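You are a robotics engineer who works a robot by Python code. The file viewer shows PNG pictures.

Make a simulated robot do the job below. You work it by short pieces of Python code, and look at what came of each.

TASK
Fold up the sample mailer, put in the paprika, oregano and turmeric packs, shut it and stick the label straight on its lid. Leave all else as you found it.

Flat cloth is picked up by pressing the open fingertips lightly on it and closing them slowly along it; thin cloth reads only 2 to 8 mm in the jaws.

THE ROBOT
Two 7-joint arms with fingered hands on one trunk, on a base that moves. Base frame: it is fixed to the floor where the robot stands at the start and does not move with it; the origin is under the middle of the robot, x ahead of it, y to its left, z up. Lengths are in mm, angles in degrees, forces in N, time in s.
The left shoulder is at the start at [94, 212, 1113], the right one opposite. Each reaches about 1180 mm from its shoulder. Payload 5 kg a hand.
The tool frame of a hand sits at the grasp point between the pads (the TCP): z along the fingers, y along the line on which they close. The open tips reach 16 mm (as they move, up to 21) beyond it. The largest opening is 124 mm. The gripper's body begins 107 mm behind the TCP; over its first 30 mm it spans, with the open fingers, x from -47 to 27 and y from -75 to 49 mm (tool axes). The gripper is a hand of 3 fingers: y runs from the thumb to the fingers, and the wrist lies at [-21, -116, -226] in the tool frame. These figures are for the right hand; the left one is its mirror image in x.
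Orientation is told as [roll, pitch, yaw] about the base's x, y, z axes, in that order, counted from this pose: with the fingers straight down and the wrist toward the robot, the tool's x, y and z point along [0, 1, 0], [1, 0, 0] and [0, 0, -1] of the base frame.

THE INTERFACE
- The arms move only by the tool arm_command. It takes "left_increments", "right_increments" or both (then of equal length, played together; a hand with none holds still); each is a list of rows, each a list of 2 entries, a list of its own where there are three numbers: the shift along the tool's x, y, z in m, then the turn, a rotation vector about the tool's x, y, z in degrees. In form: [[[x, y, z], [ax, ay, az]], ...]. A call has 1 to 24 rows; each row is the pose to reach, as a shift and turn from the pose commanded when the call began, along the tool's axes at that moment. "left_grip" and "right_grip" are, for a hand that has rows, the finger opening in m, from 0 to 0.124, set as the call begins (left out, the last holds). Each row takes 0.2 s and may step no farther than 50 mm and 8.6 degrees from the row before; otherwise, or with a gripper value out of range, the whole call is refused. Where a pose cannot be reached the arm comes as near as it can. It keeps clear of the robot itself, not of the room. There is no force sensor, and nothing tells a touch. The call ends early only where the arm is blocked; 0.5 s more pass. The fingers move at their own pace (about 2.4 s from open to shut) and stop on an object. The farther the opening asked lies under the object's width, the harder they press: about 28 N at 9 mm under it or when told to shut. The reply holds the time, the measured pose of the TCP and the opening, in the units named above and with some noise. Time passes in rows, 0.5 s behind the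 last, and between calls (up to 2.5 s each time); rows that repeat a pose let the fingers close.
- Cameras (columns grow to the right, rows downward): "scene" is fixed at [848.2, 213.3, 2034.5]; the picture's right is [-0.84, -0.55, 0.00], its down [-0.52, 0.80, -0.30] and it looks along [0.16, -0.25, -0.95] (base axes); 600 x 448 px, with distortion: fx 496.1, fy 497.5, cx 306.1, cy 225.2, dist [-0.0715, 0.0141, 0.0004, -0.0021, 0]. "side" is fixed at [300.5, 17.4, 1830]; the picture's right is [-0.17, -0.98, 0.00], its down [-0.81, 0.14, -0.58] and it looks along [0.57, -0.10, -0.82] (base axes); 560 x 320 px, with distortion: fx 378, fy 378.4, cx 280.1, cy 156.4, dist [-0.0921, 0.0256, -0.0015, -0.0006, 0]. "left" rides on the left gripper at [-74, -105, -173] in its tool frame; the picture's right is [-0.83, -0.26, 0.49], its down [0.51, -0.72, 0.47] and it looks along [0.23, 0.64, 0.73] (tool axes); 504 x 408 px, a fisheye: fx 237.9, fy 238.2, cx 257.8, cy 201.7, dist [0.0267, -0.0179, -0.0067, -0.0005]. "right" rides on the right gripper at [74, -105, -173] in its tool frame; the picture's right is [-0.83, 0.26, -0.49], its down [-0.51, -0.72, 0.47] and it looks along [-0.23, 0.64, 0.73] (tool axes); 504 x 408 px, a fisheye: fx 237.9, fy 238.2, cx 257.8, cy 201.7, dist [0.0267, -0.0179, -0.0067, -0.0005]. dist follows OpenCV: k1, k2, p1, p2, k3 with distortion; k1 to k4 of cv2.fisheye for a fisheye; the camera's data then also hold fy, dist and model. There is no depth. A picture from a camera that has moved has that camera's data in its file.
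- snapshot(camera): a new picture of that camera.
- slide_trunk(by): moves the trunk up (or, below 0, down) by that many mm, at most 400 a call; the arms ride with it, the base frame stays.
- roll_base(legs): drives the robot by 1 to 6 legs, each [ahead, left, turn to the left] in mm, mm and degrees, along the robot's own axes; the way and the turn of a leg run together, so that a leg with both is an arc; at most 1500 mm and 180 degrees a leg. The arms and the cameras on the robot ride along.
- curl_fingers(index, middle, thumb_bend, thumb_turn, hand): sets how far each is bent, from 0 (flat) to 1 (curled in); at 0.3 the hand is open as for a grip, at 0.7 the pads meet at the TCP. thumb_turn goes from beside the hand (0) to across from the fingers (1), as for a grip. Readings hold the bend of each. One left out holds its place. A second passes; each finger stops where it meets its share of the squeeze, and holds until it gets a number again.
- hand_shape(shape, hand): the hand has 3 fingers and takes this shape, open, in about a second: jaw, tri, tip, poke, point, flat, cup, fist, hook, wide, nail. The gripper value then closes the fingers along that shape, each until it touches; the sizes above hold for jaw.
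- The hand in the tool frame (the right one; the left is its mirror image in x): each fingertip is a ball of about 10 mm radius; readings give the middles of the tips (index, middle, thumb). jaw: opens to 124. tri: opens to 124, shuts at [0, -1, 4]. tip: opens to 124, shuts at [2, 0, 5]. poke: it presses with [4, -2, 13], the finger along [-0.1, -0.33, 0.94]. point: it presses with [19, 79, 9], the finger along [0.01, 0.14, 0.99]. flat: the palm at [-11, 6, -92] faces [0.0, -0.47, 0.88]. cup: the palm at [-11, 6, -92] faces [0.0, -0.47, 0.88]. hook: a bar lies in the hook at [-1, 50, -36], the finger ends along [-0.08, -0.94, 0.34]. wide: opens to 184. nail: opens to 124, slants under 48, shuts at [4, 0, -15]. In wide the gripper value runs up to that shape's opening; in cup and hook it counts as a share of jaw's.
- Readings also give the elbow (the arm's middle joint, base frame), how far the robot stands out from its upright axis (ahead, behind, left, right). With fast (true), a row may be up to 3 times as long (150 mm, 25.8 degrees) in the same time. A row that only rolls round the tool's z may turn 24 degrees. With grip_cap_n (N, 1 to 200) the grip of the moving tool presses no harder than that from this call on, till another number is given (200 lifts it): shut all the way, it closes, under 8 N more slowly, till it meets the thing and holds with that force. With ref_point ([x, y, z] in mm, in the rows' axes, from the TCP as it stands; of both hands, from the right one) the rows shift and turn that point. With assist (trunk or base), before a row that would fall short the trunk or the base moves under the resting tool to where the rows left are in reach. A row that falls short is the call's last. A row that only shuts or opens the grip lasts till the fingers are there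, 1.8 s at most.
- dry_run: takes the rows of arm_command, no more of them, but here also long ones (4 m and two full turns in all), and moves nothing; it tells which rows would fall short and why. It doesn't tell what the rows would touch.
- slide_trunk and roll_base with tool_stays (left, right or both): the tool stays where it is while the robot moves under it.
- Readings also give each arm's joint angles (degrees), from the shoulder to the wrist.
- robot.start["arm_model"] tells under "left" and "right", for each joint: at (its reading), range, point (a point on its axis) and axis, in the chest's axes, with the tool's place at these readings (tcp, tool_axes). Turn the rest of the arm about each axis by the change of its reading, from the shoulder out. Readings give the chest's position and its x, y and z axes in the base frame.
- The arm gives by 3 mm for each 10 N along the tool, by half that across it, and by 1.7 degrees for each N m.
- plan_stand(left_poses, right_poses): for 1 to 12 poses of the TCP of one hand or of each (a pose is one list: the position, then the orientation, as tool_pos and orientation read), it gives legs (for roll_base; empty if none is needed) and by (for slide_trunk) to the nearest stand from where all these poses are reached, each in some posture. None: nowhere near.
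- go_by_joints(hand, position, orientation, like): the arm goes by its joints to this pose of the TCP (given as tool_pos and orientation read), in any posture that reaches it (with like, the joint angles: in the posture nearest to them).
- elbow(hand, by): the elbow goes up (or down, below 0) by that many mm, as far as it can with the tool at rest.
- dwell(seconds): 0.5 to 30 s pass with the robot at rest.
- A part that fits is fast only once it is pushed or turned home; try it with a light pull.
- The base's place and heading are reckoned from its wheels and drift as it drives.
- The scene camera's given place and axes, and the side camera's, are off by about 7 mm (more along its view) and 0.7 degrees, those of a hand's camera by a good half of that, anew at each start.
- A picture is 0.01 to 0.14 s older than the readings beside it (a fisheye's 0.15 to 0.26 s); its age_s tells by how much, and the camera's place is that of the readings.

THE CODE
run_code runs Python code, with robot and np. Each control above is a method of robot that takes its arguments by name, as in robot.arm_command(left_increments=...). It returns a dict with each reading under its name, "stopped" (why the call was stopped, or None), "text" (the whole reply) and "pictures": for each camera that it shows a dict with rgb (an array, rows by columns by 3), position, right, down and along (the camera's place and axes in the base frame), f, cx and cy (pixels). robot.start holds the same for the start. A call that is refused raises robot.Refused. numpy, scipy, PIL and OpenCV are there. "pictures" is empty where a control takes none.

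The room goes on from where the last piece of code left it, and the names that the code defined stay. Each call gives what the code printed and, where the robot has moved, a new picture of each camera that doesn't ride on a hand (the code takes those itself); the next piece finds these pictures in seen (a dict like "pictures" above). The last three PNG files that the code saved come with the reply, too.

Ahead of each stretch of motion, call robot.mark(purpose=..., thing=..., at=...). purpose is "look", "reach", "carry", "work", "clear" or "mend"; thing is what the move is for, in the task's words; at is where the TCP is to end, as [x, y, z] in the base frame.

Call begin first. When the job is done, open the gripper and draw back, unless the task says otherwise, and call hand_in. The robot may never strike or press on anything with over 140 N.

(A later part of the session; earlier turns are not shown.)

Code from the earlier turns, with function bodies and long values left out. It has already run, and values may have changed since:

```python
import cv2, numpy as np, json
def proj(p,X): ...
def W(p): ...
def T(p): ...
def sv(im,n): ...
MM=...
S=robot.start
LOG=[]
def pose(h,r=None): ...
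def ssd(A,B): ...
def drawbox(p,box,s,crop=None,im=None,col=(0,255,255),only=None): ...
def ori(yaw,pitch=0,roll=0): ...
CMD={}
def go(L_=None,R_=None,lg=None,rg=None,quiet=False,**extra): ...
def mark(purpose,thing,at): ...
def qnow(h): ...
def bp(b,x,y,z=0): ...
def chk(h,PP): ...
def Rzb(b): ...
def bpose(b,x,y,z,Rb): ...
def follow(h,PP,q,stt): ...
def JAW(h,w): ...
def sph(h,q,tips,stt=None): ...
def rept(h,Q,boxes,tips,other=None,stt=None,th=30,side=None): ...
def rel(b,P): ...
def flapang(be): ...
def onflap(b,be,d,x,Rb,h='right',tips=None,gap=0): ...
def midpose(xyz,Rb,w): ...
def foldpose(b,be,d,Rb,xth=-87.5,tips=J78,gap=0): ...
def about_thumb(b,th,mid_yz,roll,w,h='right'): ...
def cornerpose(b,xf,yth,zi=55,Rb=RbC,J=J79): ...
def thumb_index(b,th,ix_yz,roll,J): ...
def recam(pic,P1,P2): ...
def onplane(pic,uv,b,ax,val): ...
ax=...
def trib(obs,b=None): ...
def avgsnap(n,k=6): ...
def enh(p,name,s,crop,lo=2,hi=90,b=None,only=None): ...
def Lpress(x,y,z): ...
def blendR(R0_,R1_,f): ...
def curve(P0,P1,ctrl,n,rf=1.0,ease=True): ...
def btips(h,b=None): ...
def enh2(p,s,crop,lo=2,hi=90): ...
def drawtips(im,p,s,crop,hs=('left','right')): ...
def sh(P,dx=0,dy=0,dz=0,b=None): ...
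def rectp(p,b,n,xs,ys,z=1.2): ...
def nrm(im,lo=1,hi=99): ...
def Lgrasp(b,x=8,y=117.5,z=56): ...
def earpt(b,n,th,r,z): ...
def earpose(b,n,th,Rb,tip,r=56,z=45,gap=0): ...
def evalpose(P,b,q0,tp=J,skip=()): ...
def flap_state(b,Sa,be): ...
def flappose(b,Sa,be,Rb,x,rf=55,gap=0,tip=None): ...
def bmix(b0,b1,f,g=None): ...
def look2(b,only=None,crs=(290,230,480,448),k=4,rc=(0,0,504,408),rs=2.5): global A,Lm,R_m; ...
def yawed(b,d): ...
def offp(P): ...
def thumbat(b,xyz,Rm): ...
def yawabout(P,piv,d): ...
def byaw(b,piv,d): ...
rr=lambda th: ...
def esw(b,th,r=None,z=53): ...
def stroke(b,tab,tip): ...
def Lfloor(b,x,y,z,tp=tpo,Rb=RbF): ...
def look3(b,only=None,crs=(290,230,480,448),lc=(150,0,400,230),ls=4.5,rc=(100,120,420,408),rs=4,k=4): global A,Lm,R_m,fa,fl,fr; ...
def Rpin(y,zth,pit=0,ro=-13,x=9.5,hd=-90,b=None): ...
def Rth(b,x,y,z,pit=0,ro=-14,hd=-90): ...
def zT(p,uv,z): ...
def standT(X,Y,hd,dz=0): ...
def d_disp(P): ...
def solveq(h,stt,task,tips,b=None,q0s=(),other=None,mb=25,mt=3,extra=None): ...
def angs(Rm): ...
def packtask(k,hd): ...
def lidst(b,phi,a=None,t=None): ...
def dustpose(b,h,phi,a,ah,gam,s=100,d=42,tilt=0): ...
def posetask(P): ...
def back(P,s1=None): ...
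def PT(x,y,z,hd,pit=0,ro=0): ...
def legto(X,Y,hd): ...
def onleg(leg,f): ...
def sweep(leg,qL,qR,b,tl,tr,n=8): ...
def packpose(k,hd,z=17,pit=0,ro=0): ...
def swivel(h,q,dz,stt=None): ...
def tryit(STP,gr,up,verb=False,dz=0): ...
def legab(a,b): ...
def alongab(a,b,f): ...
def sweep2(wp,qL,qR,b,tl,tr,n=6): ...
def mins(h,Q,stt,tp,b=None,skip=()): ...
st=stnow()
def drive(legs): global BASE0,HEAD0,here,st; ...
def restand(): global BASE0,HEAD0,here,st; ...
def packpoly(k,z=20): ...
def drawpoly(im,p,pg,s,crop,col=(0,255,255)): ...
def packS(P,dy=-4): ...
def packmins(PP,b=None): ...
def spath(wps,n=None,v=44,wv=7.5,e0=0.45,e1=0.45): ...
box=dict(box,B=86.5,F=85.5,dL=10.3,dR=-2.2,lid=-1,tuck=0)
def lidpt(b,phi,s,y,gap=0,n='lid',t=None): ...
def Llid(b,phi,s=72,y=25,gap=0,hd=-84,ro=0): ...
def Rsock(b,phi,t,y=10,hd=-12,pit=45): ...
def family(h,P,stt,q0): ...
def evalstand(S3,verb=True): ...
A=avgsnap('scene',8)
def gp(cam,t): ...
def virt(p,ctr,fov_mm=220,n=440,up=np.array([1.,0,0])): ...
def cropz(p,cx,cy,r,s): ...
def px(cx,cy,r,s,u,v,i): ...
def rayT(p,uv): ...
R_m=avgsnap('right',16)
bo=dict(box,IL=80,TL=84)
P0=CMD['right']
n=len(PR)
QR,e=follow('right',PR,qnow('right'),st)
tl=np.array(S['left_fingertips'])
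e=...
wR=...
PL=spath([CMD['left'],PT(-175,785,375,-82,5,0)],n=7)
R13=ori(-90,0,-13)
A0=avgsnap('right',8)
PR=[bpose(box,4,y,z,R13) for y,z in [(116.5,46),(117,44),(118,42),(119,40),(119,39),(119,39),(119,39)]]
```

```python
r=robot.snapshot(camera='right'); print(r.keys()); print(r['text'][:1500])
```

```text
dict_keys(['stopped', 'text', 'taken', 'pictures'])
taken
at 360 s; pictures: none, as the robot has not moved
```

```python
p,Rm=pose('right')
im=enh2(R_m,6,(140,150,400,330),2,95)
drawbox(R_m,box,6,(140,150,400,330),im=im,only=['SL','TL'])
for y,c in ((-21,(255,0,0)),(-15,(255,255,0)),(-11,(0,255,0))):
    q=p+Rm@np.array([0,y,3]); uv=proj(R_m,W(q))[0]; D=np.linalg.norm(W(q)-R_m['position'])
    cv2.circle(im,tuple(((uv-[140,150]+.5)*6).astype(int)),int(10/D*238*6),c,1)
sv(im,'a.png')
im=enh2(A0,6,(140,150,400,330),2,95); l=LOG[-2]; 
print(l['right_tool_pos'],l['right_fingertips'])
p0=np.ravel(T(np.array(l['right_tool_pos']))); q=p0+Rm@np.array([0,-43,4]); uv=proj(A0,W(q))[0]; D=np.linalg.norm(W(q)-A0['position'])
cv2.circle(im,tuple(((uv-[140,150]+.5)*6).astype(int)),int(10/D*238*6),(255,0,0),1); sv(im,'b.png')
```

```text
[740.3, 154.6, 897.1] [[8.7, 41.5, 5.9], [-15.8, 41.2, 4.9], [0.3, -43.1, 3.6]]
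at 360 s; pictures: a.png, b.png
```

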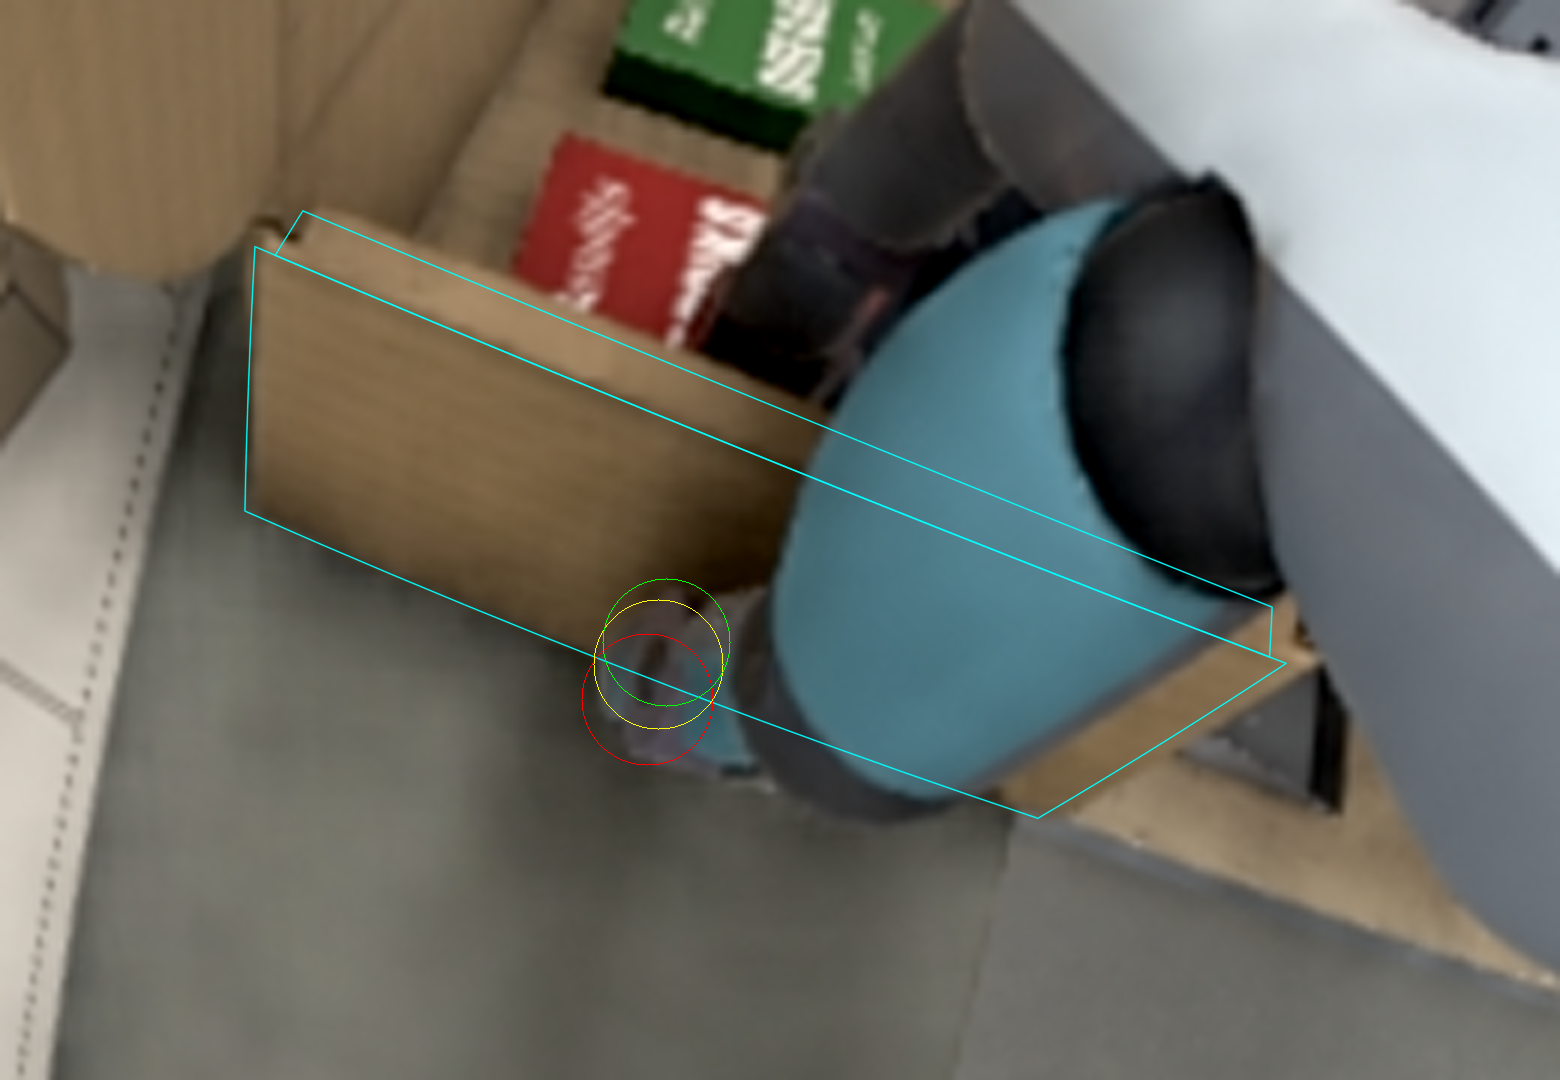

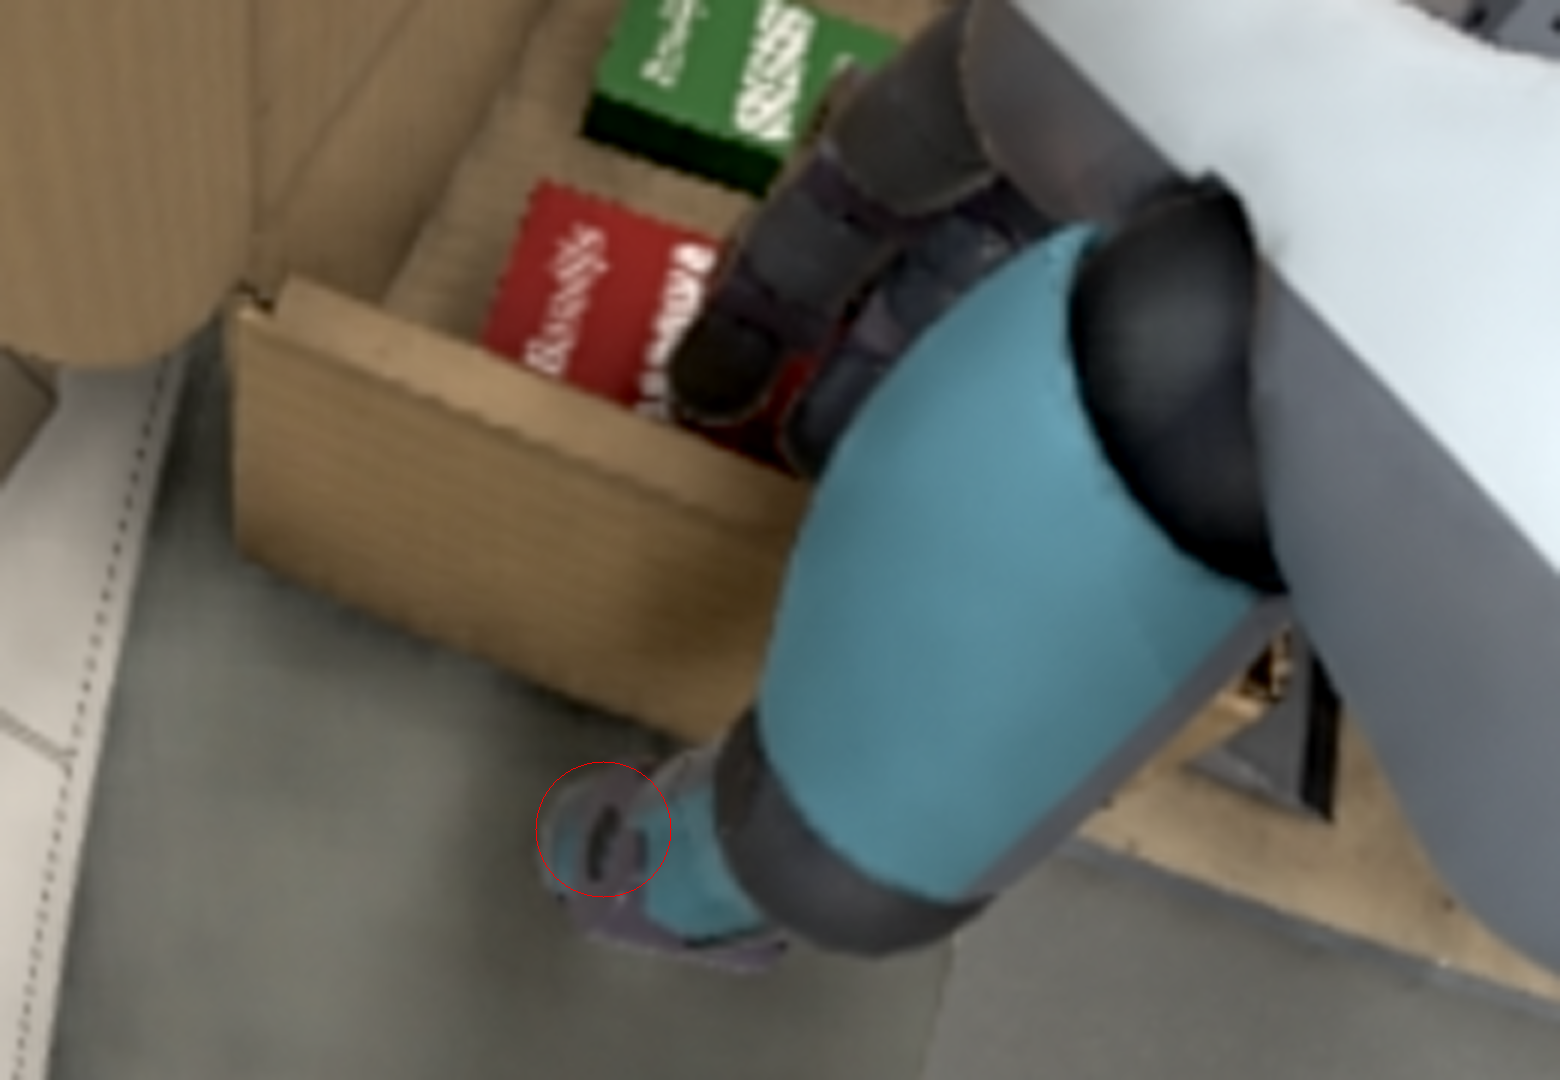

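```python
PR=[bpose(box,4,118,z,R13) for z in (39.5,40,40,40)]
r=go(None,PR,rg=0,grip_cap_n=200)
print(btips('right'))
look3(None,crs=(300,310,430,428),lc=(200,120,400,320),ls=5,rc=(140,150,400,330),rs=6,k=8)
import os; os.remove('b.png')
```

```text
t 361.0 stopped: None base [-14.3, -46.7, -0.6]
left T [-173.3  785.4  374.1] [ -0.6  -4.9 -82.5] w 49.5 wide q [125  89 -87 123 100 -63   2] elb [-251. 1344.  472.]
right T [-173.2  531.8   38.6] [ 13.   -0.3 -89.5] w 15.1 jaw q [ 96   2 -97  81  39 -92 129] elb [-632.  443.  334.]
  left meas-cmd [ 1.7  0.4 -0.9] [ 0.   0.6 -0.5] tips [[-8, 32, 4], [15, 32, 4], [0, -38, 3]]
  right meas-cmd [-2.2 -0.8 -1.4] [-0.3 -0.  -0.2] tips [[8, 19, 5], [-15, 21, 4], [1, -4, 1]]
[[ 10.8  97.8  35.9]
 [-11.9  96.3  32. ]
 [  2.6 121.1  37.8]]
at 361 s; pictures: scene, side, a.png, c.png
```

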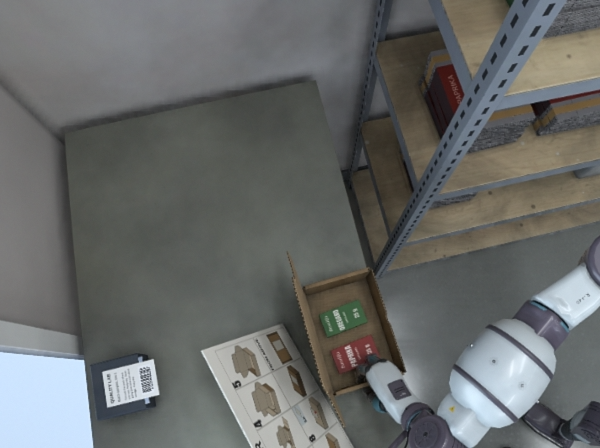

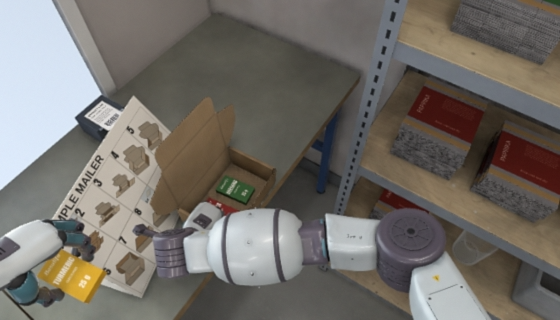

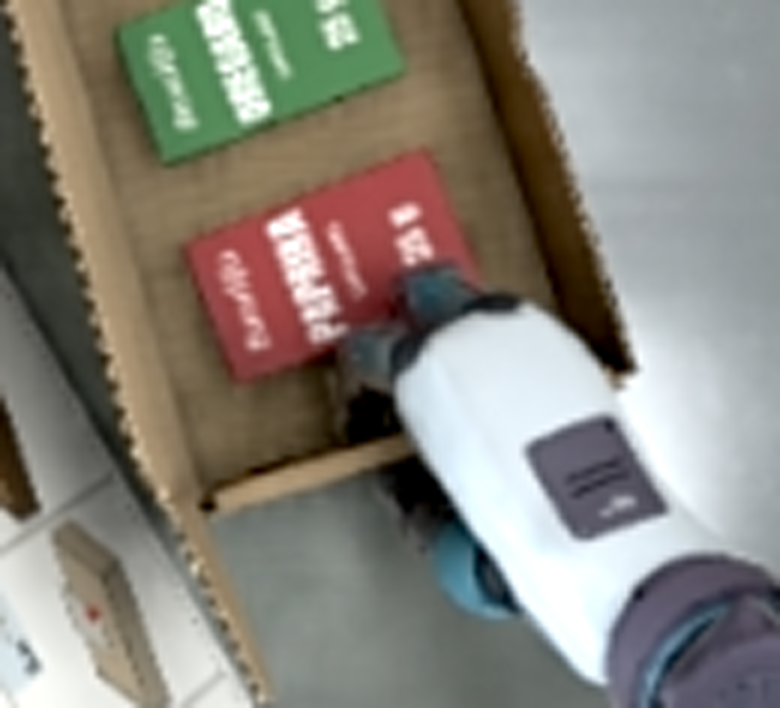

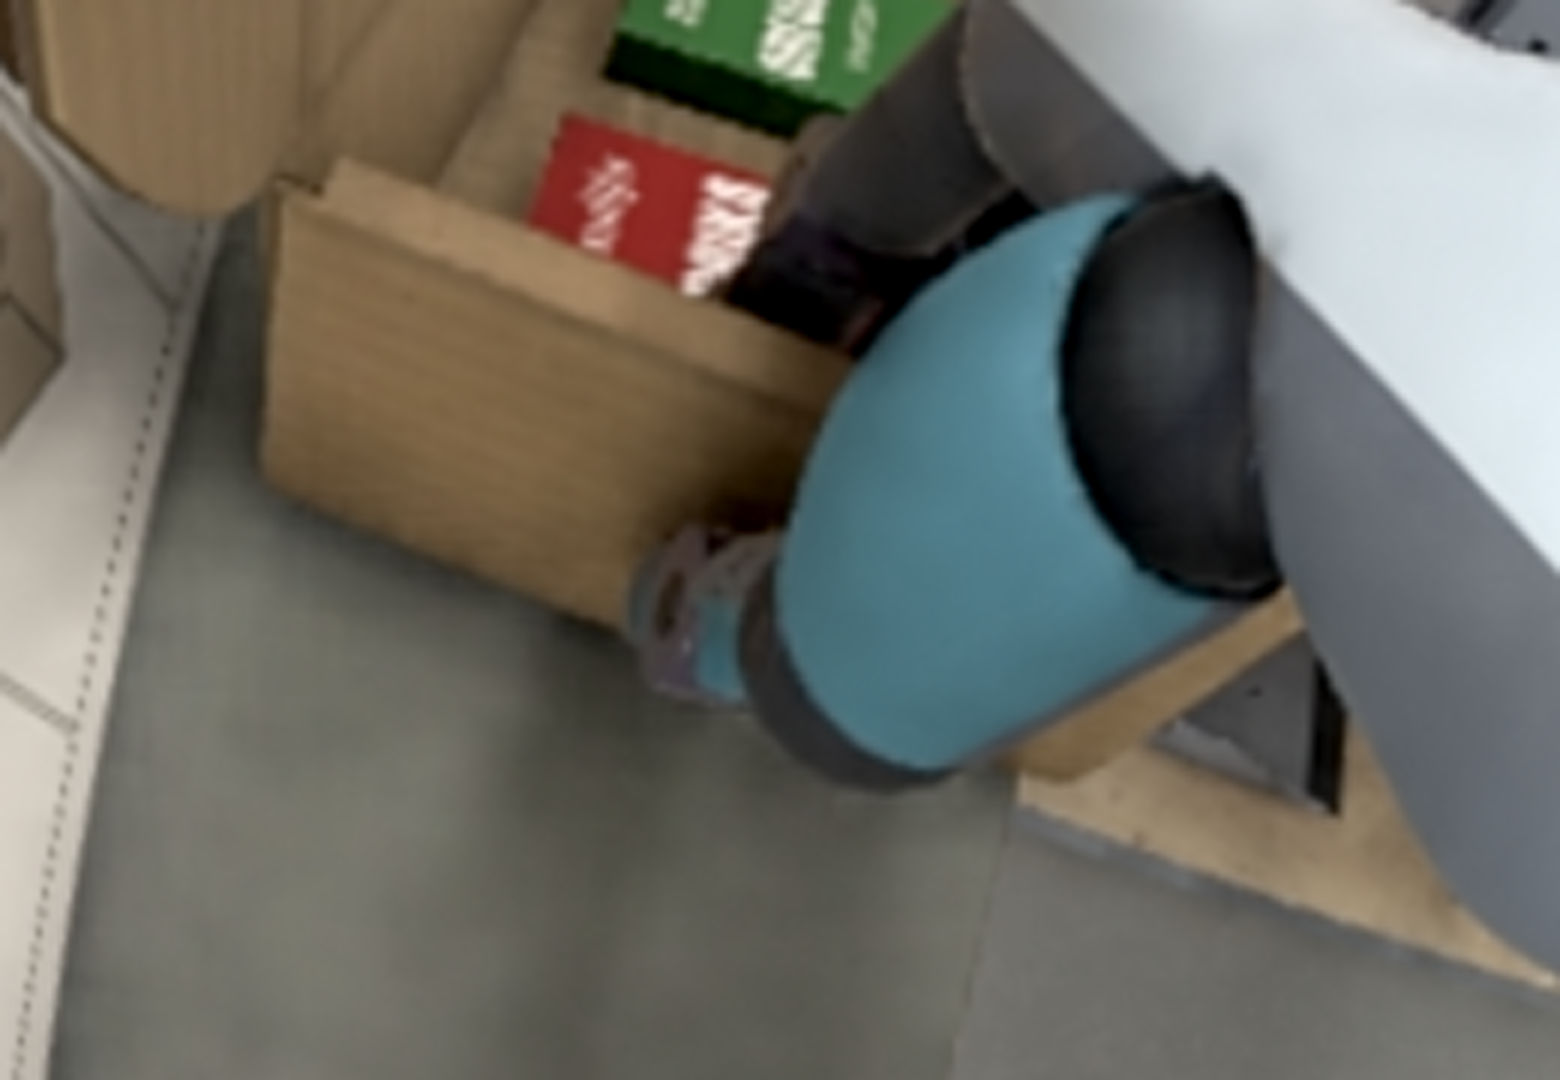

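```python
for l in LOG:
    t=l['clock']
    if 215<t<231 or 290<t<302 or t>357:
        tp=np.array(l['right_fingertips']); print(round(t,1),l['right_grip_width'],tp.tolist(),(tp[:2,1]-tp[2,1]).round(1))
def strip(p,yy,x=45):
    # brightness profile across the strip, as z offset on the plane y=yy of the box
    zs=np.arange(70,100,.25); pr=[]
    for xx in np.arange(x-8,x+8.1,1):
        uv=proj(p,W(np.array([bp(box,xx,yy,z) for z in zs]))).astype(np.float32)
        pr.append(cv2.remap(np.array(p['rgb'],np.float32),uv[None,:,0],uv[None,:,1],cv2.INTER_CUBIC)[0])
    return zs,np.mean(pr,0)
import matplotlib; matplotlib.use('Agg'); import matplotlib.pyplot as plt
R361=avgsnap('right',12)
fig,ax=plt.subplots(3,1,figsize=(9,8))
for a_,(p,yy) in zip(ax,[(A0,120),(gp('right',359.2) if False else A0,120),(R361,112)]):
    zs,pr=strip(p,yy,35); a_.plot(zs,pr[:,0],'r',zs,pr[:,1],'g'); a_.grid(); a_.set_xticks(range(70,100,2))
fig.savefig('a.png')
```

```text
219.4 14.6 [[7.3, 23.9, 3.6], [-14.6, 21.6, 3.9], [1.1, -3.0, 1.9]] [26.9 24.6]
220.9 15.0 [[7.3, 23.9, 3.6], [-16.2, 21.5, 4.5], [1.1, -3.0, 1.9]] [26.9 24.5]
221.9 15.0 [[7.3, 23.9, 3.6], [-16.2, 21.5, 4.5], [1.1, -3.0, 1.9]] [26.9 24.5]
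222.9 20.8 [[7.4, 30.2, 4.1], [-14.9, 29.5, 3.0], [0.5, -4.9, 2.8]] [35.1 34.4]
223.8 19.6 [[9.0, 29.3, 4.7], [-15.7, 30.4, 3.8], [1.0, -4.1, 3.6]] [33.4 34.5]
225.4 17.3 [[9.9, 20.8, 5.6], [-15.0, 11.9, -0.3], [0.5, -10.1, 4.1]] [30.9 22. ]
226.2 17.3 [[9.9, 20.8, 5.6], [-15.0, 11.9, -0.3], [0.5, -10.1, 4.1]] [30.9 22. ]
228.2 26.6 [[8.7, 29.8, 4.7], [-15.9, 24.5, -0.3], [0.5, -10.6, 4.6]] [40.4 35.1]
230.4 25.8 [[8.7, 29.8, 4.7], [-15.9, 24.5, -0.3], [0.5, -10.6, 4.6]] [40.4 35.1]
291.2 28.8 [[8.1, 17.8, 3.2], [-15.1, 20.8, 2.8], [1.0, -21.0, 2.2]] [38.8 41.8]
292.7 23.4 [[8.0, 15.3, 3.2], [-15.4, 17.3, 3.5], [1.0, -14.5, 1.1]] [29.8 31.8]
294.6 13.8 [[8.1, 13.2, 3.0], [-15.5, 13.7, 2.7], [0.3, -11.4, 0.6]] [24.6 25.1]
295.9 13.8 [[7.6, 13.0, 3.9], [-15.5, 13.7, 2.7], [1.4, -9.4, 1.0]] [22.4 23.1]
297.2 14.4 [[7.8, 13.9, 4.2], [-14.8, 14.9, 4.0], [1.8, -11.6, 0.3]] [25.5 26.5]
298.5 14.4 [[8.5, 14.4, 4.0], [-14.8, 14.9, 4.0], [1.0, -11.4, 2.0]] [25.8 26.3]
299.8 14.6 [[9.0, 13.6, 4.8], [-15.2, 16.4, 5.3], [1.6, -14.3, 0.2]] [27.9 30.7]
300.9 23.0 [[8.4, 14.3, 4.7], [-15.2, 16.4, 5.3], [2.1, -22.1, 2.1]] [36.4 38.5]
357.3 63.0 [[8.7, 41.5, 5.9], [-15.8, 41.2, 4.9], [0.3, -43.1, 3.6]] [84.6 84.3]
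359.2 27.0 [[7.8, 25.9, 5.1], [-15.4, 25.7, 4.7], [-0.7, -20.6, 3.1]] [46.5 46.3]
361.0 15.1 [[8.2, 19.4, 4.8], [-14.8, 20.9, 3.5], [0.6, -3.9, 0.9]] [23.3 24.8]
Traceback (most recent call last):
  File "code344", line 12, in <module>
    import matplotlib; matplotlib.use('Agg'); import matplotlib.pyplot as plt
    ^^^^^^^^^^^^^^^^^
ModuleNotFoundError: No module named 'matplotlib'
at 361 s; pictures: none, as the robot has not moved
```

```python
def stripim(p,yy=112,b=None):
    b=b or box; xs=np.arange(90,10,-0.125); zs=np.arange(98,66,-0.125); X,Z=np.meshgrid(xs,zs)
    P=np.array([*b['c'],0])+np.stack([X,np.full_like(X,yy),Z],-1)@Rzb(b).T
    uv=proj(p,W(P.reshape(-1,3))).reshape(*X.shape,2).astype(np.float32)
    im=cv2.remap(np.array(p['rgb'],np.float32),uv[...,0],uv[...,1],cv2.INTER_CUBIC); g=np.median(im[-60:,200:400].reshape(-1,3),0)
    im=np.ascontiguousarray(np.clip((im/g-0.55)/1.1*255,0,255).astype(np.uint8))
    for z in range(68,98,2): cv2.line(im,(0,int((98-z)*8)),(8 if z%10 else 20,int((98-z)*8)),(0,255,255),1)
    return im
SI=[stripim(A0,120),stripim(R361,112)]
PR=[bpose(box,4,118,z,R13) for z in (37,33,29,26,25)]
mark('mend','tabs of the near inner flap',PR[-1][0])
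r=go(None,PR)
print(btips('right'),S['right_fingertips'])
Rn=avgsnap('right',12); SI.append(stripim(Rn,112)); sv(np.vstack(SI),'b.png')
A=avgsnap('scene',10); sv(enh2(A,7,(300,330,430,428),2,88),'a.png')
```

```text
Traceback (most recent call last):
  File "code345", line 9, in <module>
    SI=[stripim(A0,120),stripim(R361,112)]
                                ^^^^
NameError: name 'R361' is not defined
at 361 s; pictures: none, as the robot has not moved
```

```python
R361=avgsnap('right',12)
SI=[stripim(A0,120),stripim(R361,112)]
PR=[bpose(box,4,118,z,R13) for z in (37,33,29,26,25)]
mark('mend','tabs of the near inner flap',PR[-1][0])
r=go(None,PR)
print(btips('right'),S['right_fingertips'])
Rn=avgsnap('right',12); SI.append(stripim(Rn,112)); sv(np.vstack(SI),'b.png')
A=avgsnap('scene',10); sv(enh2(A,7,(300,330,430,428),2,88),'a.png')
```

```text
t 362.4 stopped: None base [-14.3, -46.7, -0.6]
left T [-176.4  786.6  374.4] [ -0.4  -4.9 -82.6] w 49.5 wide q [125  89 -87 123  99 -63   2] elb [-251. 1344.  472.]
right T [-172.7  531.7   32.7] [ 13.4  -0.7 -89.2] w 15.5 jaw q [ 95   2 -97  80  38 -92 129] elb [-630.  446.  329.]
  left meas-cmd [-1.4  1.6 -0.6] [ 0.   0.4 -0.6] tips [[-8, 32, 4], [15, 32, 4], [0, -38, 3]]
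  right meas-cmd [-1.8 -0.8  7.7] [-0.7 -0.4  0.1] tips [[8, 19, 5], [-16, 21, 3], [1, -4, 1]]
[[ 11.3  97.8  30.2]
 [-12.6  96.2  26. ]
 [  3.  121.1  31.9]] [[8.2, 19.4, 4.8], [-16.0, 20.9, 3.3], [0.6, -3.9, 0.9]]
at 362 s; pictures: scene, side, b.png, a.png
```

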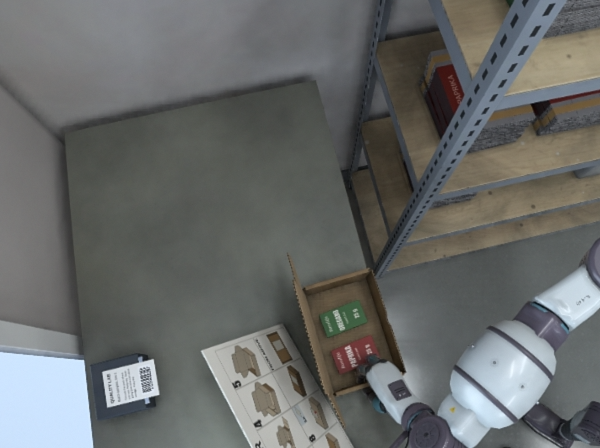

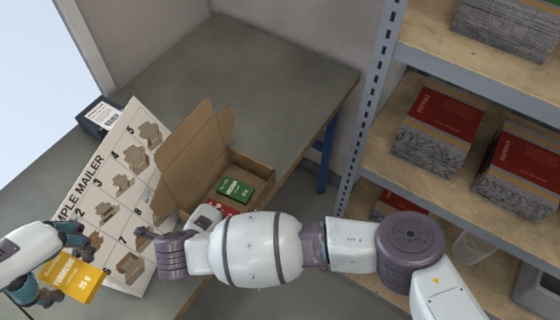

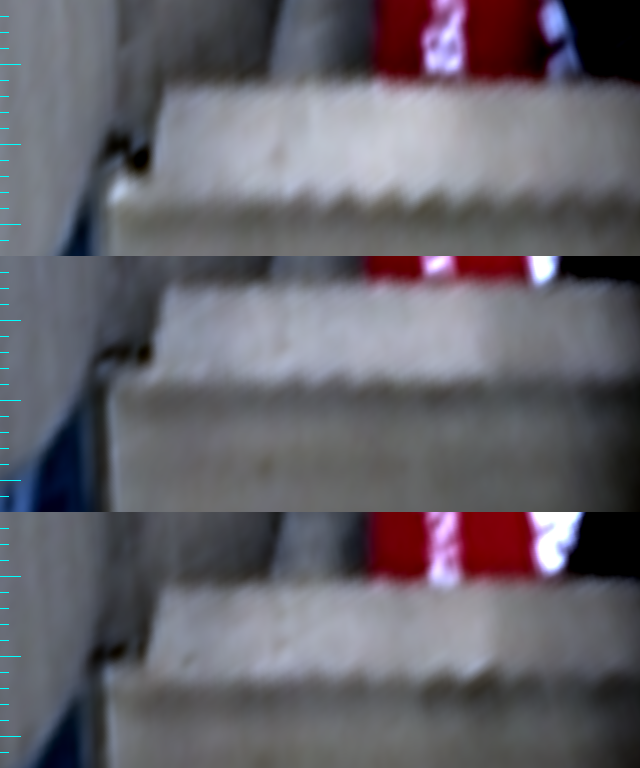

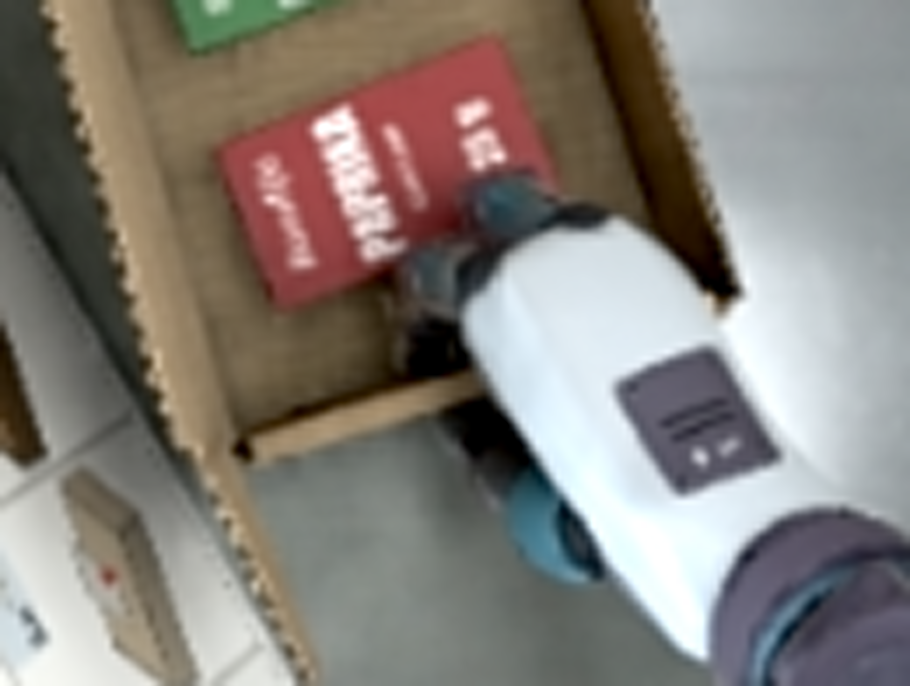

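```python
def planeim(p,b,yy,x0,x1,z0,z1,s=6,plane='y'):
    xs=np.linspace(x0,x1,int(abs(x1-x0)*s)); zs=np.linspace(z1,z0,int(abs(z1-z0)*s)); X,Z=np.meshgrid(xs,zs)
    Pl=np.stack([X,np.full_like(X,yy),Z],-1) if plane=='y' else np.stack([X,Z,np.full_like(X,yy)],-1)
    P=np.array([*b['c'],0])+Pl@Rzb(b).T
    uv=proj(p,W(P.reshape(-1,3))).reshape(*X.shape,2).astype(np.float32)
    im=cv2.remap(np.array(p['rgb'],np.float32),uv[...,0],uv[...,1],cv2.INTER_CUBIC); lo,hi=np.percentile(im.mean(2),[2,85])
    return np.ascontiguousarray((np.clip((im-lo*.7)/(hi*1.25-lo*.7),0,1)**.8*255).astype(np.uint8))
ims=[]
b300=dict(c=(-227,506),yaw=0); b335=dict(c=(-174,416.5),yaw=.4)
for c,t,b in [('left',278.3,dict(c=(-227,513),yaw=0)),('left',294.6,b300),('left',299.8,b300),('left',300.9,b300),('left',304.1,b300),('left',335.1,b335),('right',354.6,box)]:
    im=planeim(gp(c,t),b,2,90,-90,-85,-140,4,'z'); cv2.putText(im,f'{c} {t}',(5,18),0,0.6,(255,255,0),2); ims.append(im)
im=planeim(gp('right',350.7),b335,2,-90,90,85,140,4,'z'); cv2.putText(im,'L from right 350.7',(5,18),0,0.6,(255,255,0),2); ims.append(im)
sv(np.vstack([np.hstack(ims[i:i+2]) for i in range(0,8,2)]),'a.png')
```

```text
at 362 s; pictures: a.png
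```

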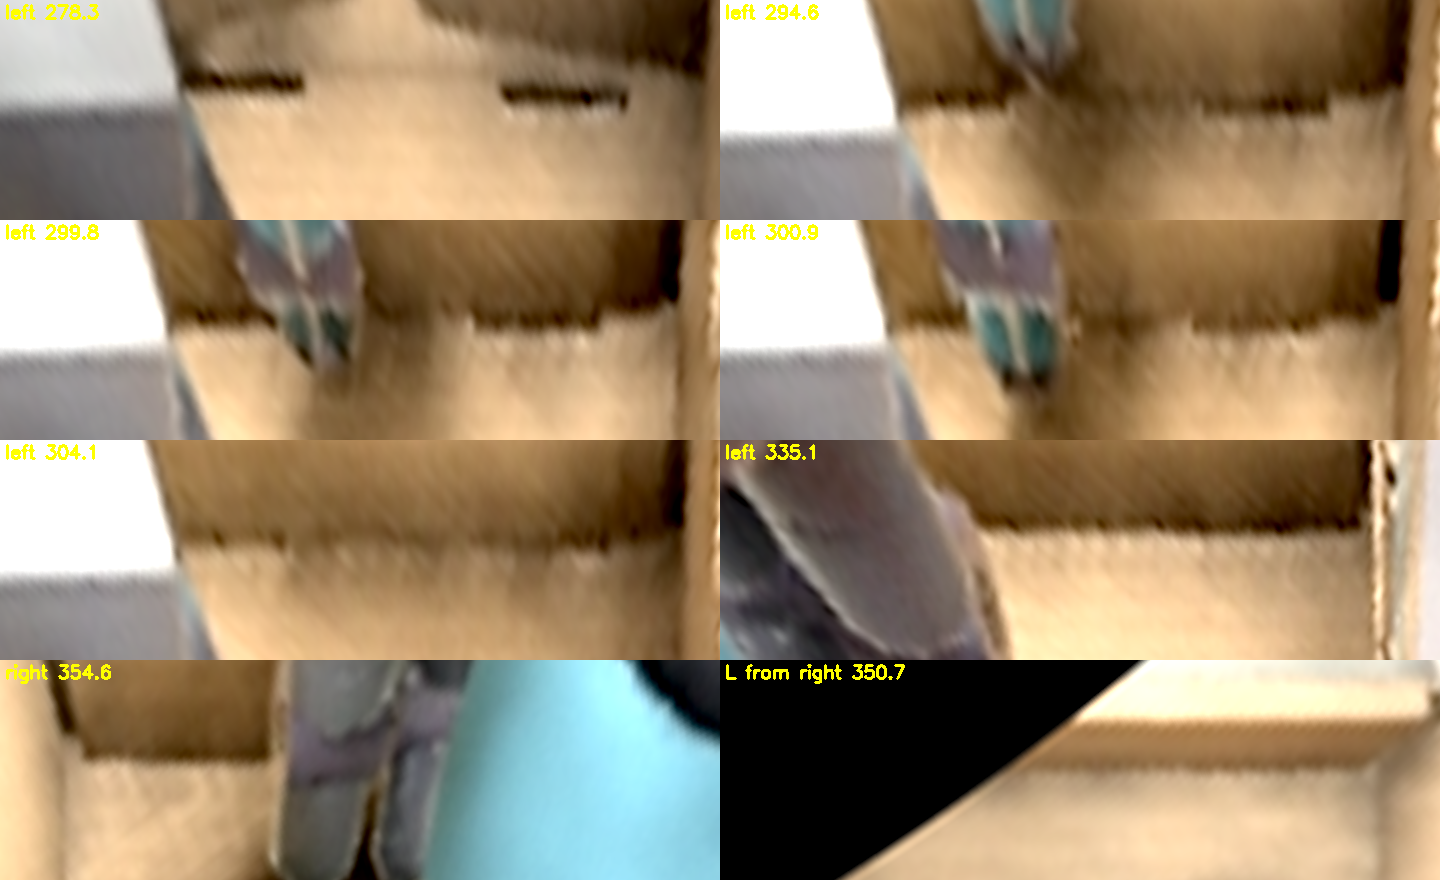

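```python
def prof(p,b,yy,x0,x1,zc=78,r=16):
    cam=np.ravel(T(np.array(p['position'],float))); cb=rel(b,(cam,np.eye(3)))[0]
    el=np.arctan2(cb[2]-zc,cb[1]-yy); u=np.array([0,-np.sin(el),np.cos(el)])
    ss=np.arange(-r,r,.1); xs=np.arange(x0,x1,.25)
    Pl=np.array([0,yy,zc])+ss[:,None,None]*u+xs[None,:,None]*np.array([1.,0,0])
    P=np.array([*b['c'],0])+Pl@Rzb(b).T; uv=proj(p,W(P.reshape(-1,3))).reshape(*Pl.shape[:2],2).astype(np.float32)
    im=cv2.remap(np.array(p['rgb'],np.float32),uv[...,0],uv[...,1],cv2.INTER_CUBIC)
    return ss,im.mean(1),np.degrees(el)
def plotp(items):
    H=170; im=np.full((H*len(items),1300,3),255,np.uint8)
    for i,(nm,ss,pr,el) in enumerate(items):
        for s_ in range(-16,17): cv2.line(im,(int(650+s_*40),i*H),(int(650+s_*40),i*H+H-8),(150,150,150) if s_%5==0 else (225,225,225),1)
        for c,col in enumerate([(255,0,0),(0,160,0),(0,0,255)]):
            cv2.polylines(im,[np.c_[650+ss*40,i*H+H-8-pr[:,c]/pr.max()*(H-15)].astype(np.int32)],False,col,1,cv2.LINE_AA)
        cv2.putText(im,f'{nm} el {el:.1f}',(5,i*H+H-15),0,0.5,(0,0,0),1)
    return im
from scipy.ndimage import gaussian_filter1d as gf
def edges(ss,pr):
    g=gf(pr[:,1],4,order=1); i=[k for k in range(1,len(g)-1) if abs(g[k])>abs(g[k-1]) and abs(g[k])>=abs(g[k+1]) and abs(g[k])>0.12*abs(g).max()]
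    return [(round(ss[k],1),round(g[k]*10,1)) for k in i]
its=[('free',*prof(A0,box,120,26,34)),('pinch',*prof(R361,box,112,26,34)),('drag',*prof(Rn,box,112,26,34)),
 ('308',*prof(gp('left',308),dict(c=(-175,416.5),yaw=.4),120,-65,-35)),('304',*prof(gp('left',304.1),dict(c=(-229,506),yaw=0),120,-65,-35)),('335',*prof(gp('left',335.1),b335,116,-68,-55)),('331',*prof(gp('left',331.8),b335,116,-68,-40))]
for nm,ss,pr,el in its: print(nm,round(el,1),edges(ss,pr))
sv(plotp(its),'a.png')
```

```text
free 56.9 [(np.float64(-4.8), np.float32(-4.0)), (np.float64(-2.5), np.float32(12.7)), (np.float64(5.5), np.float32(-23.0)), (np.float64(7.4), np.float32(-3.6))]
pinch 53.3 [(np.float64(0.4), np.float32(-3.9)), (np.float64(3.0), np.float32(11.9)), (np.float64(11.0), np.float32(-23.6))]
drag 51.9 [(np.float64(-2.7), np.float32(-4.7)), (np.float64(-0.2), np.float32(16.3)), (np.float64(7.8), np.float32(-22.2))]
308 54.7 [(np.float64(-6.8), np.float32(2.7)), (np.float64(-4.3), np.float32(-3.9)), (np.float64(-2.0), np.float32(17.8)), (np.float64(5.8), np.float32(-19.8)), (np.float64(10.5), np.float32(-2.6))]
304 54.4 [(np.float64(-5.9), np.float32(2.5)), (np.float64(-3.5), np.float32(-4.0)), (np.float64(-0.9), np.float32(18.7)), (np.float64(6.7), np.float32(-20.0))]
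335 81.9 [(np.float64(-14.1), np.float32(-5.4)), (np.float64(-10.7), np.float32(-3.9)), (np.float64(-9.4), np.float32(-8.6)), (np.float64(-7.1), np.float32(24.8)), (np.float64(-5.5), np.float32(3.6)), (np.float64(-2.0), np.float32(-5.4)), (np.float64(-1.0), np.float32(16.4)), (np.float64(7.0), np.float32(-27.8)), (np.float64(8.3), np.float32(3.9))]
331 82.7 [(np.float64(-12.1), np.float32(-8.0)), (np.float64(-9.8), np.float32(22.1)), (np.float64(-2.8), np.float32(13.9)), (np.float64(4.9), np.float32(-24.3))]
at 362 s; pictures: a.png
```

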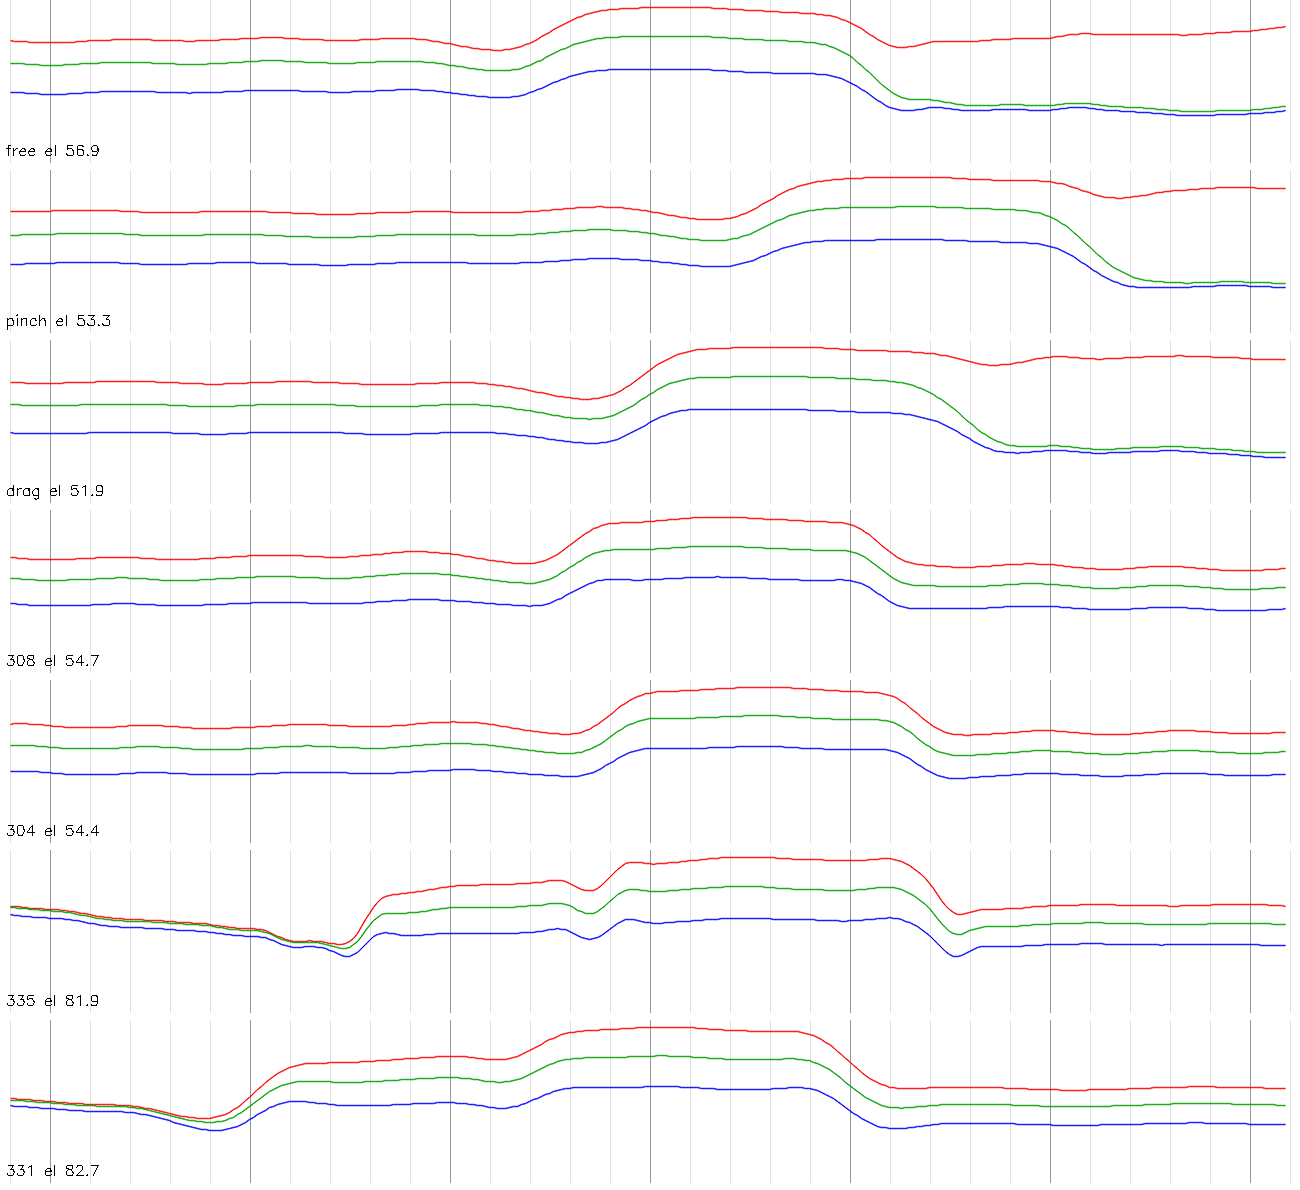

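```python
def sw(p,yy=112,x0=26,x1=34,b=None,zc=78):
    ss,pr,el=prof(p,b or box,yy,x0,x1,zc); g=gf(pr[:,1],4,order=1); i=np.argmin(g); j=np.argmax(np.where((ss<ss[i]-4)&(ss>ss[i]-11),g,-9))
    f=lambda k:ss[k]+0.05*(g[k-1]-g[k+1])/(g[k-1]-2*g[k]+g[k+1])
    return dict(el=round(el,1),o=round(float(f(j)),2),i=round(float(f(i)),2),w=round(float(f(i)-f(j)),2))
print(sw(R361),sw(Rn))
PR=[bpose(box,4,118,z,R13) for z in (23,21,19,18)]
r=go(None,PR,rg=0,grip_cap_n=18)
print(btips('right'),S['right_fingertips'])
Rn=avgsnap('right',12); SI.append(stripim(Rn,112)); sv(np.vstack(SI[-3:]),'b.png'); print(sw(Rn),sw(Rn,112,45,65))
```

```text
{'el': np.float64(53.3), 'o': 2.97, 'i': 10.97, 'w': 8.0} {'el': np.float64(51.9), 'o': -0.17, 'i': 7.83, 'w': 7.99}
t 363.7 stopped: None base [-14.4, -46.7, -0.6]
left T [-176.1  787.6  373.9] [ -0.4  -5.  -82.6] w 49.5 wide q [125  89 -87 123 100 -63   2] elb [-247. 1343.  469.]
right T [-172.3  531.4   25.5] [ 13.4  -0.6 -89.3] w 16.0 jaw q [ 95   1 -98  80  38 -91 129] elb [-627.  448.  327.]
  left meas-cmd [-1.1  2.6 -1.1] [-0.1  0.4 -0.6] tips [[-9, 33, 5], [16, 32, 4], [-1, -39, 3]]
  right meas-cmd [-1.4 -1.1  7.5] [-0.6 -0.4  0. ] tips [[8, 19, 5], [-14, 21, 4], [1, -4, 1]]
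[[ 11.7  97.5  22.9]
 [-10.6  95.9  18.9]
 [  3.4 120.8  24.7]] [[8.2, 19.4, 4.8], [-14.4, 20.9, 3.6], [0.6, -3.9, 0.9]]
{'el': np.float64(49.8), 'o': -2.35, 'i': 5.39, 'w': 7.74} {'el': np.float64(49.8), 'o': -2.7, 'i': 4.88, 'w': 7.57}
at 364 s; pictures: scene, side, b.png
```

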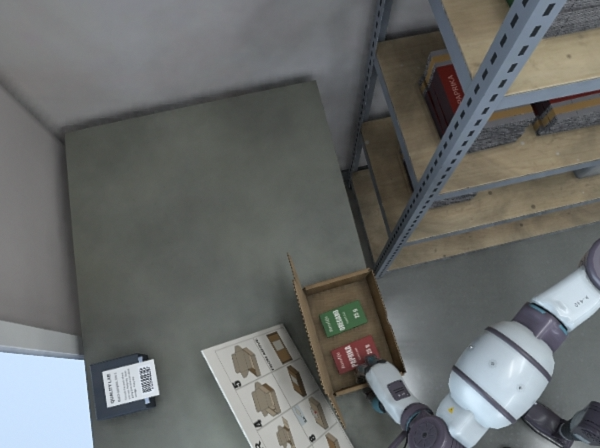

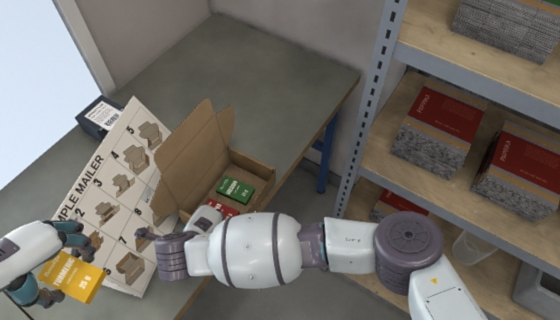

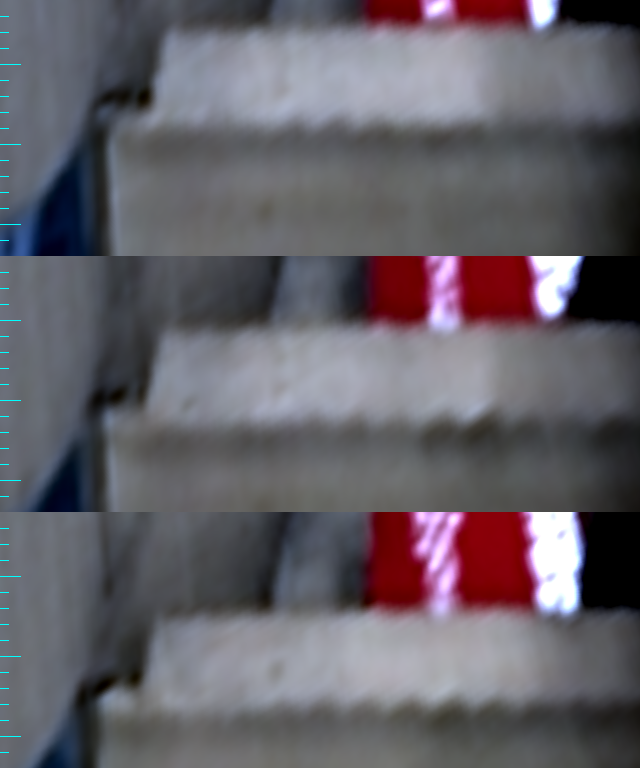

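```python
PR=[bpose(box,4,114,22,R13),bpose(box,4,112,25,R13),bpose(box,4,111,27,R13)]+spath([bpose(box,4,111,27,R13),bpose(box,4,111,70,ori(-90,0,-9)),bpose(box,4,116,96,ori(-90,0,-4)),bpose(box,4,130,102,ori(-90,0,-2))],n=6)
print(chk('right',PR)); QR,e=follow('right',PR,qnow('right'),st); print(e,QR[-1].round())
bs=dict(box,c=(box['c'][0],box['c'][1]-7))
print([round(ssd(sph('right',a,JAW('right',36)),np.r_[sph('left',qnow('left'),tl),packS(pose('left'))])) for a in QR])
rept('right',QR,bs,JAW('right',36))
```

```text
(19, np.float64(3.3))
0.12352380877475841 [ 101.   -3.  -95.   76.   49. -101.  119.]
[104, 103, 103, 96, 83, 71, 54, 39, 30]
0 [4, 121, 22] [95, 2, -98, 79, 39, -90, 129] table:4 | base:2#19 eFL:14#19 eBL:14#13 SL:16#13 TL:18#4 IL:8#13
1 [4, 119, 25] [95, 2, -98, 79, 39, -91, 129] table:7 | base:5#19 eFL:16#19 eBL:16#13 SL:17#26 TL:21#4 IL:10#13
2 [4, 118, 27] [95, 2, -98, 80, 39, -91, 128] table:9 | base:7#19 eFL:17#19 eBL:17#13 SL:16#26 TL:21#22 IL:11#13
3 [4, 118, 36] [96, 2, -97, 80, 40, -91, 128] table:17 | base:16#19 eFL:17#19 eBL:17#13 SL:16#26 TL:25#22 IL:11#13
4 [4, 118, 52] [97, 1, -97, 79, 42, -93, 126] table:34 | eFL:17#19 eBL:17#13 SL:15#26 TL:21#25 IL:11#13
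5 [4, 118, 71] [98, 1, -96, 79, 44, -95, 124]  | eFL:17#19 eBL:17#13 SL:15#26 TL:13#13 IL:11#13
6 [4, 121, 90] [100, -1, -95, 77, 47, -98, 121]  | eFL:19#19 eBL:20#13 SL:18#19 TL:10#19 IL:10#19
7 [4, 129, 100] [101, -2, -95, 76, 48, -100, 120]  | eFL:19#19 eBL:20#13 SL:15#19 TL:9#19 IL:9#19
8 [4, 137, 102] [101, -3, -95, 76, 49, -101, 119]  | eFL:18#19 eBL:18#13 SL:11#19 TL:8#19 IL:8#19
at 364 s; pictures: none, as the robot has not moved
```

```python
R6=ori(-90,0,-6)
PR=[bpose(box,4,116,22,R13),bpose(box,4,113,25,R13),bpose(box,4,112,28,R13)]+spath([bpose(box,4,112,28,R13),bpose(box,4,112,70,ori(-90,0,-11)),bpose(box,4,117,97,ori(-90,0,-8)),bpose(box,4,133,102,R6)],n=6)
QR,e=follow('right',PR,qnow('right'),st); print(round(ssd(sph('right',QR[-1],JAW('right',36)),np.r_[sph('left',qnow('left'),tl),packS(pose('left'))])))
r=go(None,PR,rg=36)
print(btips('right'),S['right_fingertips'])
look3(bs,only=['base','F','B','SL','SR','TL','TR','lid'],crs=(280,250,440,428),lc=(200,120,400,320),ls=5,rc=(140,120,400,330),rs=6,k=8); os.remove('b.png')
print(sw(R_m,113,45,65))
```

```text
33
t 366.1 stopped: None base [-14.4, -46.7, -0.6]
left T [-173.3  786.2  374.7] [ -0.4  -4.9 -82.6] w 50.0 wide q [125  89 -87 123 100 -63   2] elb [-247. 1344.  471.]
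right T [-172.4  546.   100.4] [  5.9  -0.2 -89.5] w 37.2 jaw q [ 100   -1  -94   79   47 -100  123] elb [-610.  455.  374.]
  left meas-cmd [ 1.7  1.2 -0.3] [ 0.   0.4 -0.6] tips [[-9, 32, 4], [16, 32, 4], [0, -38, 4]]
  right meas-cmd [-1.3 -1.5 -1.6] [-0.2  0.1 -0.2] tips [[8, 28, 5], [-15, 28, 5], [-2, -28, 4]]
[[ 10.9 103.6  96.3]
 [-12.  103.3  93.9]
 [  1.7 159.2  96.6]] [[7.8, 27.9, 5.0], [-15.2, 28.2, 5.1], [-1.5, -27.7, 3.6]]
{'el': np.float64(58.5), 'o': 4.29, 'i': 12.07, 'w': 7.78}
at 366 s; pictures: scene, side, a.png, c.png
```

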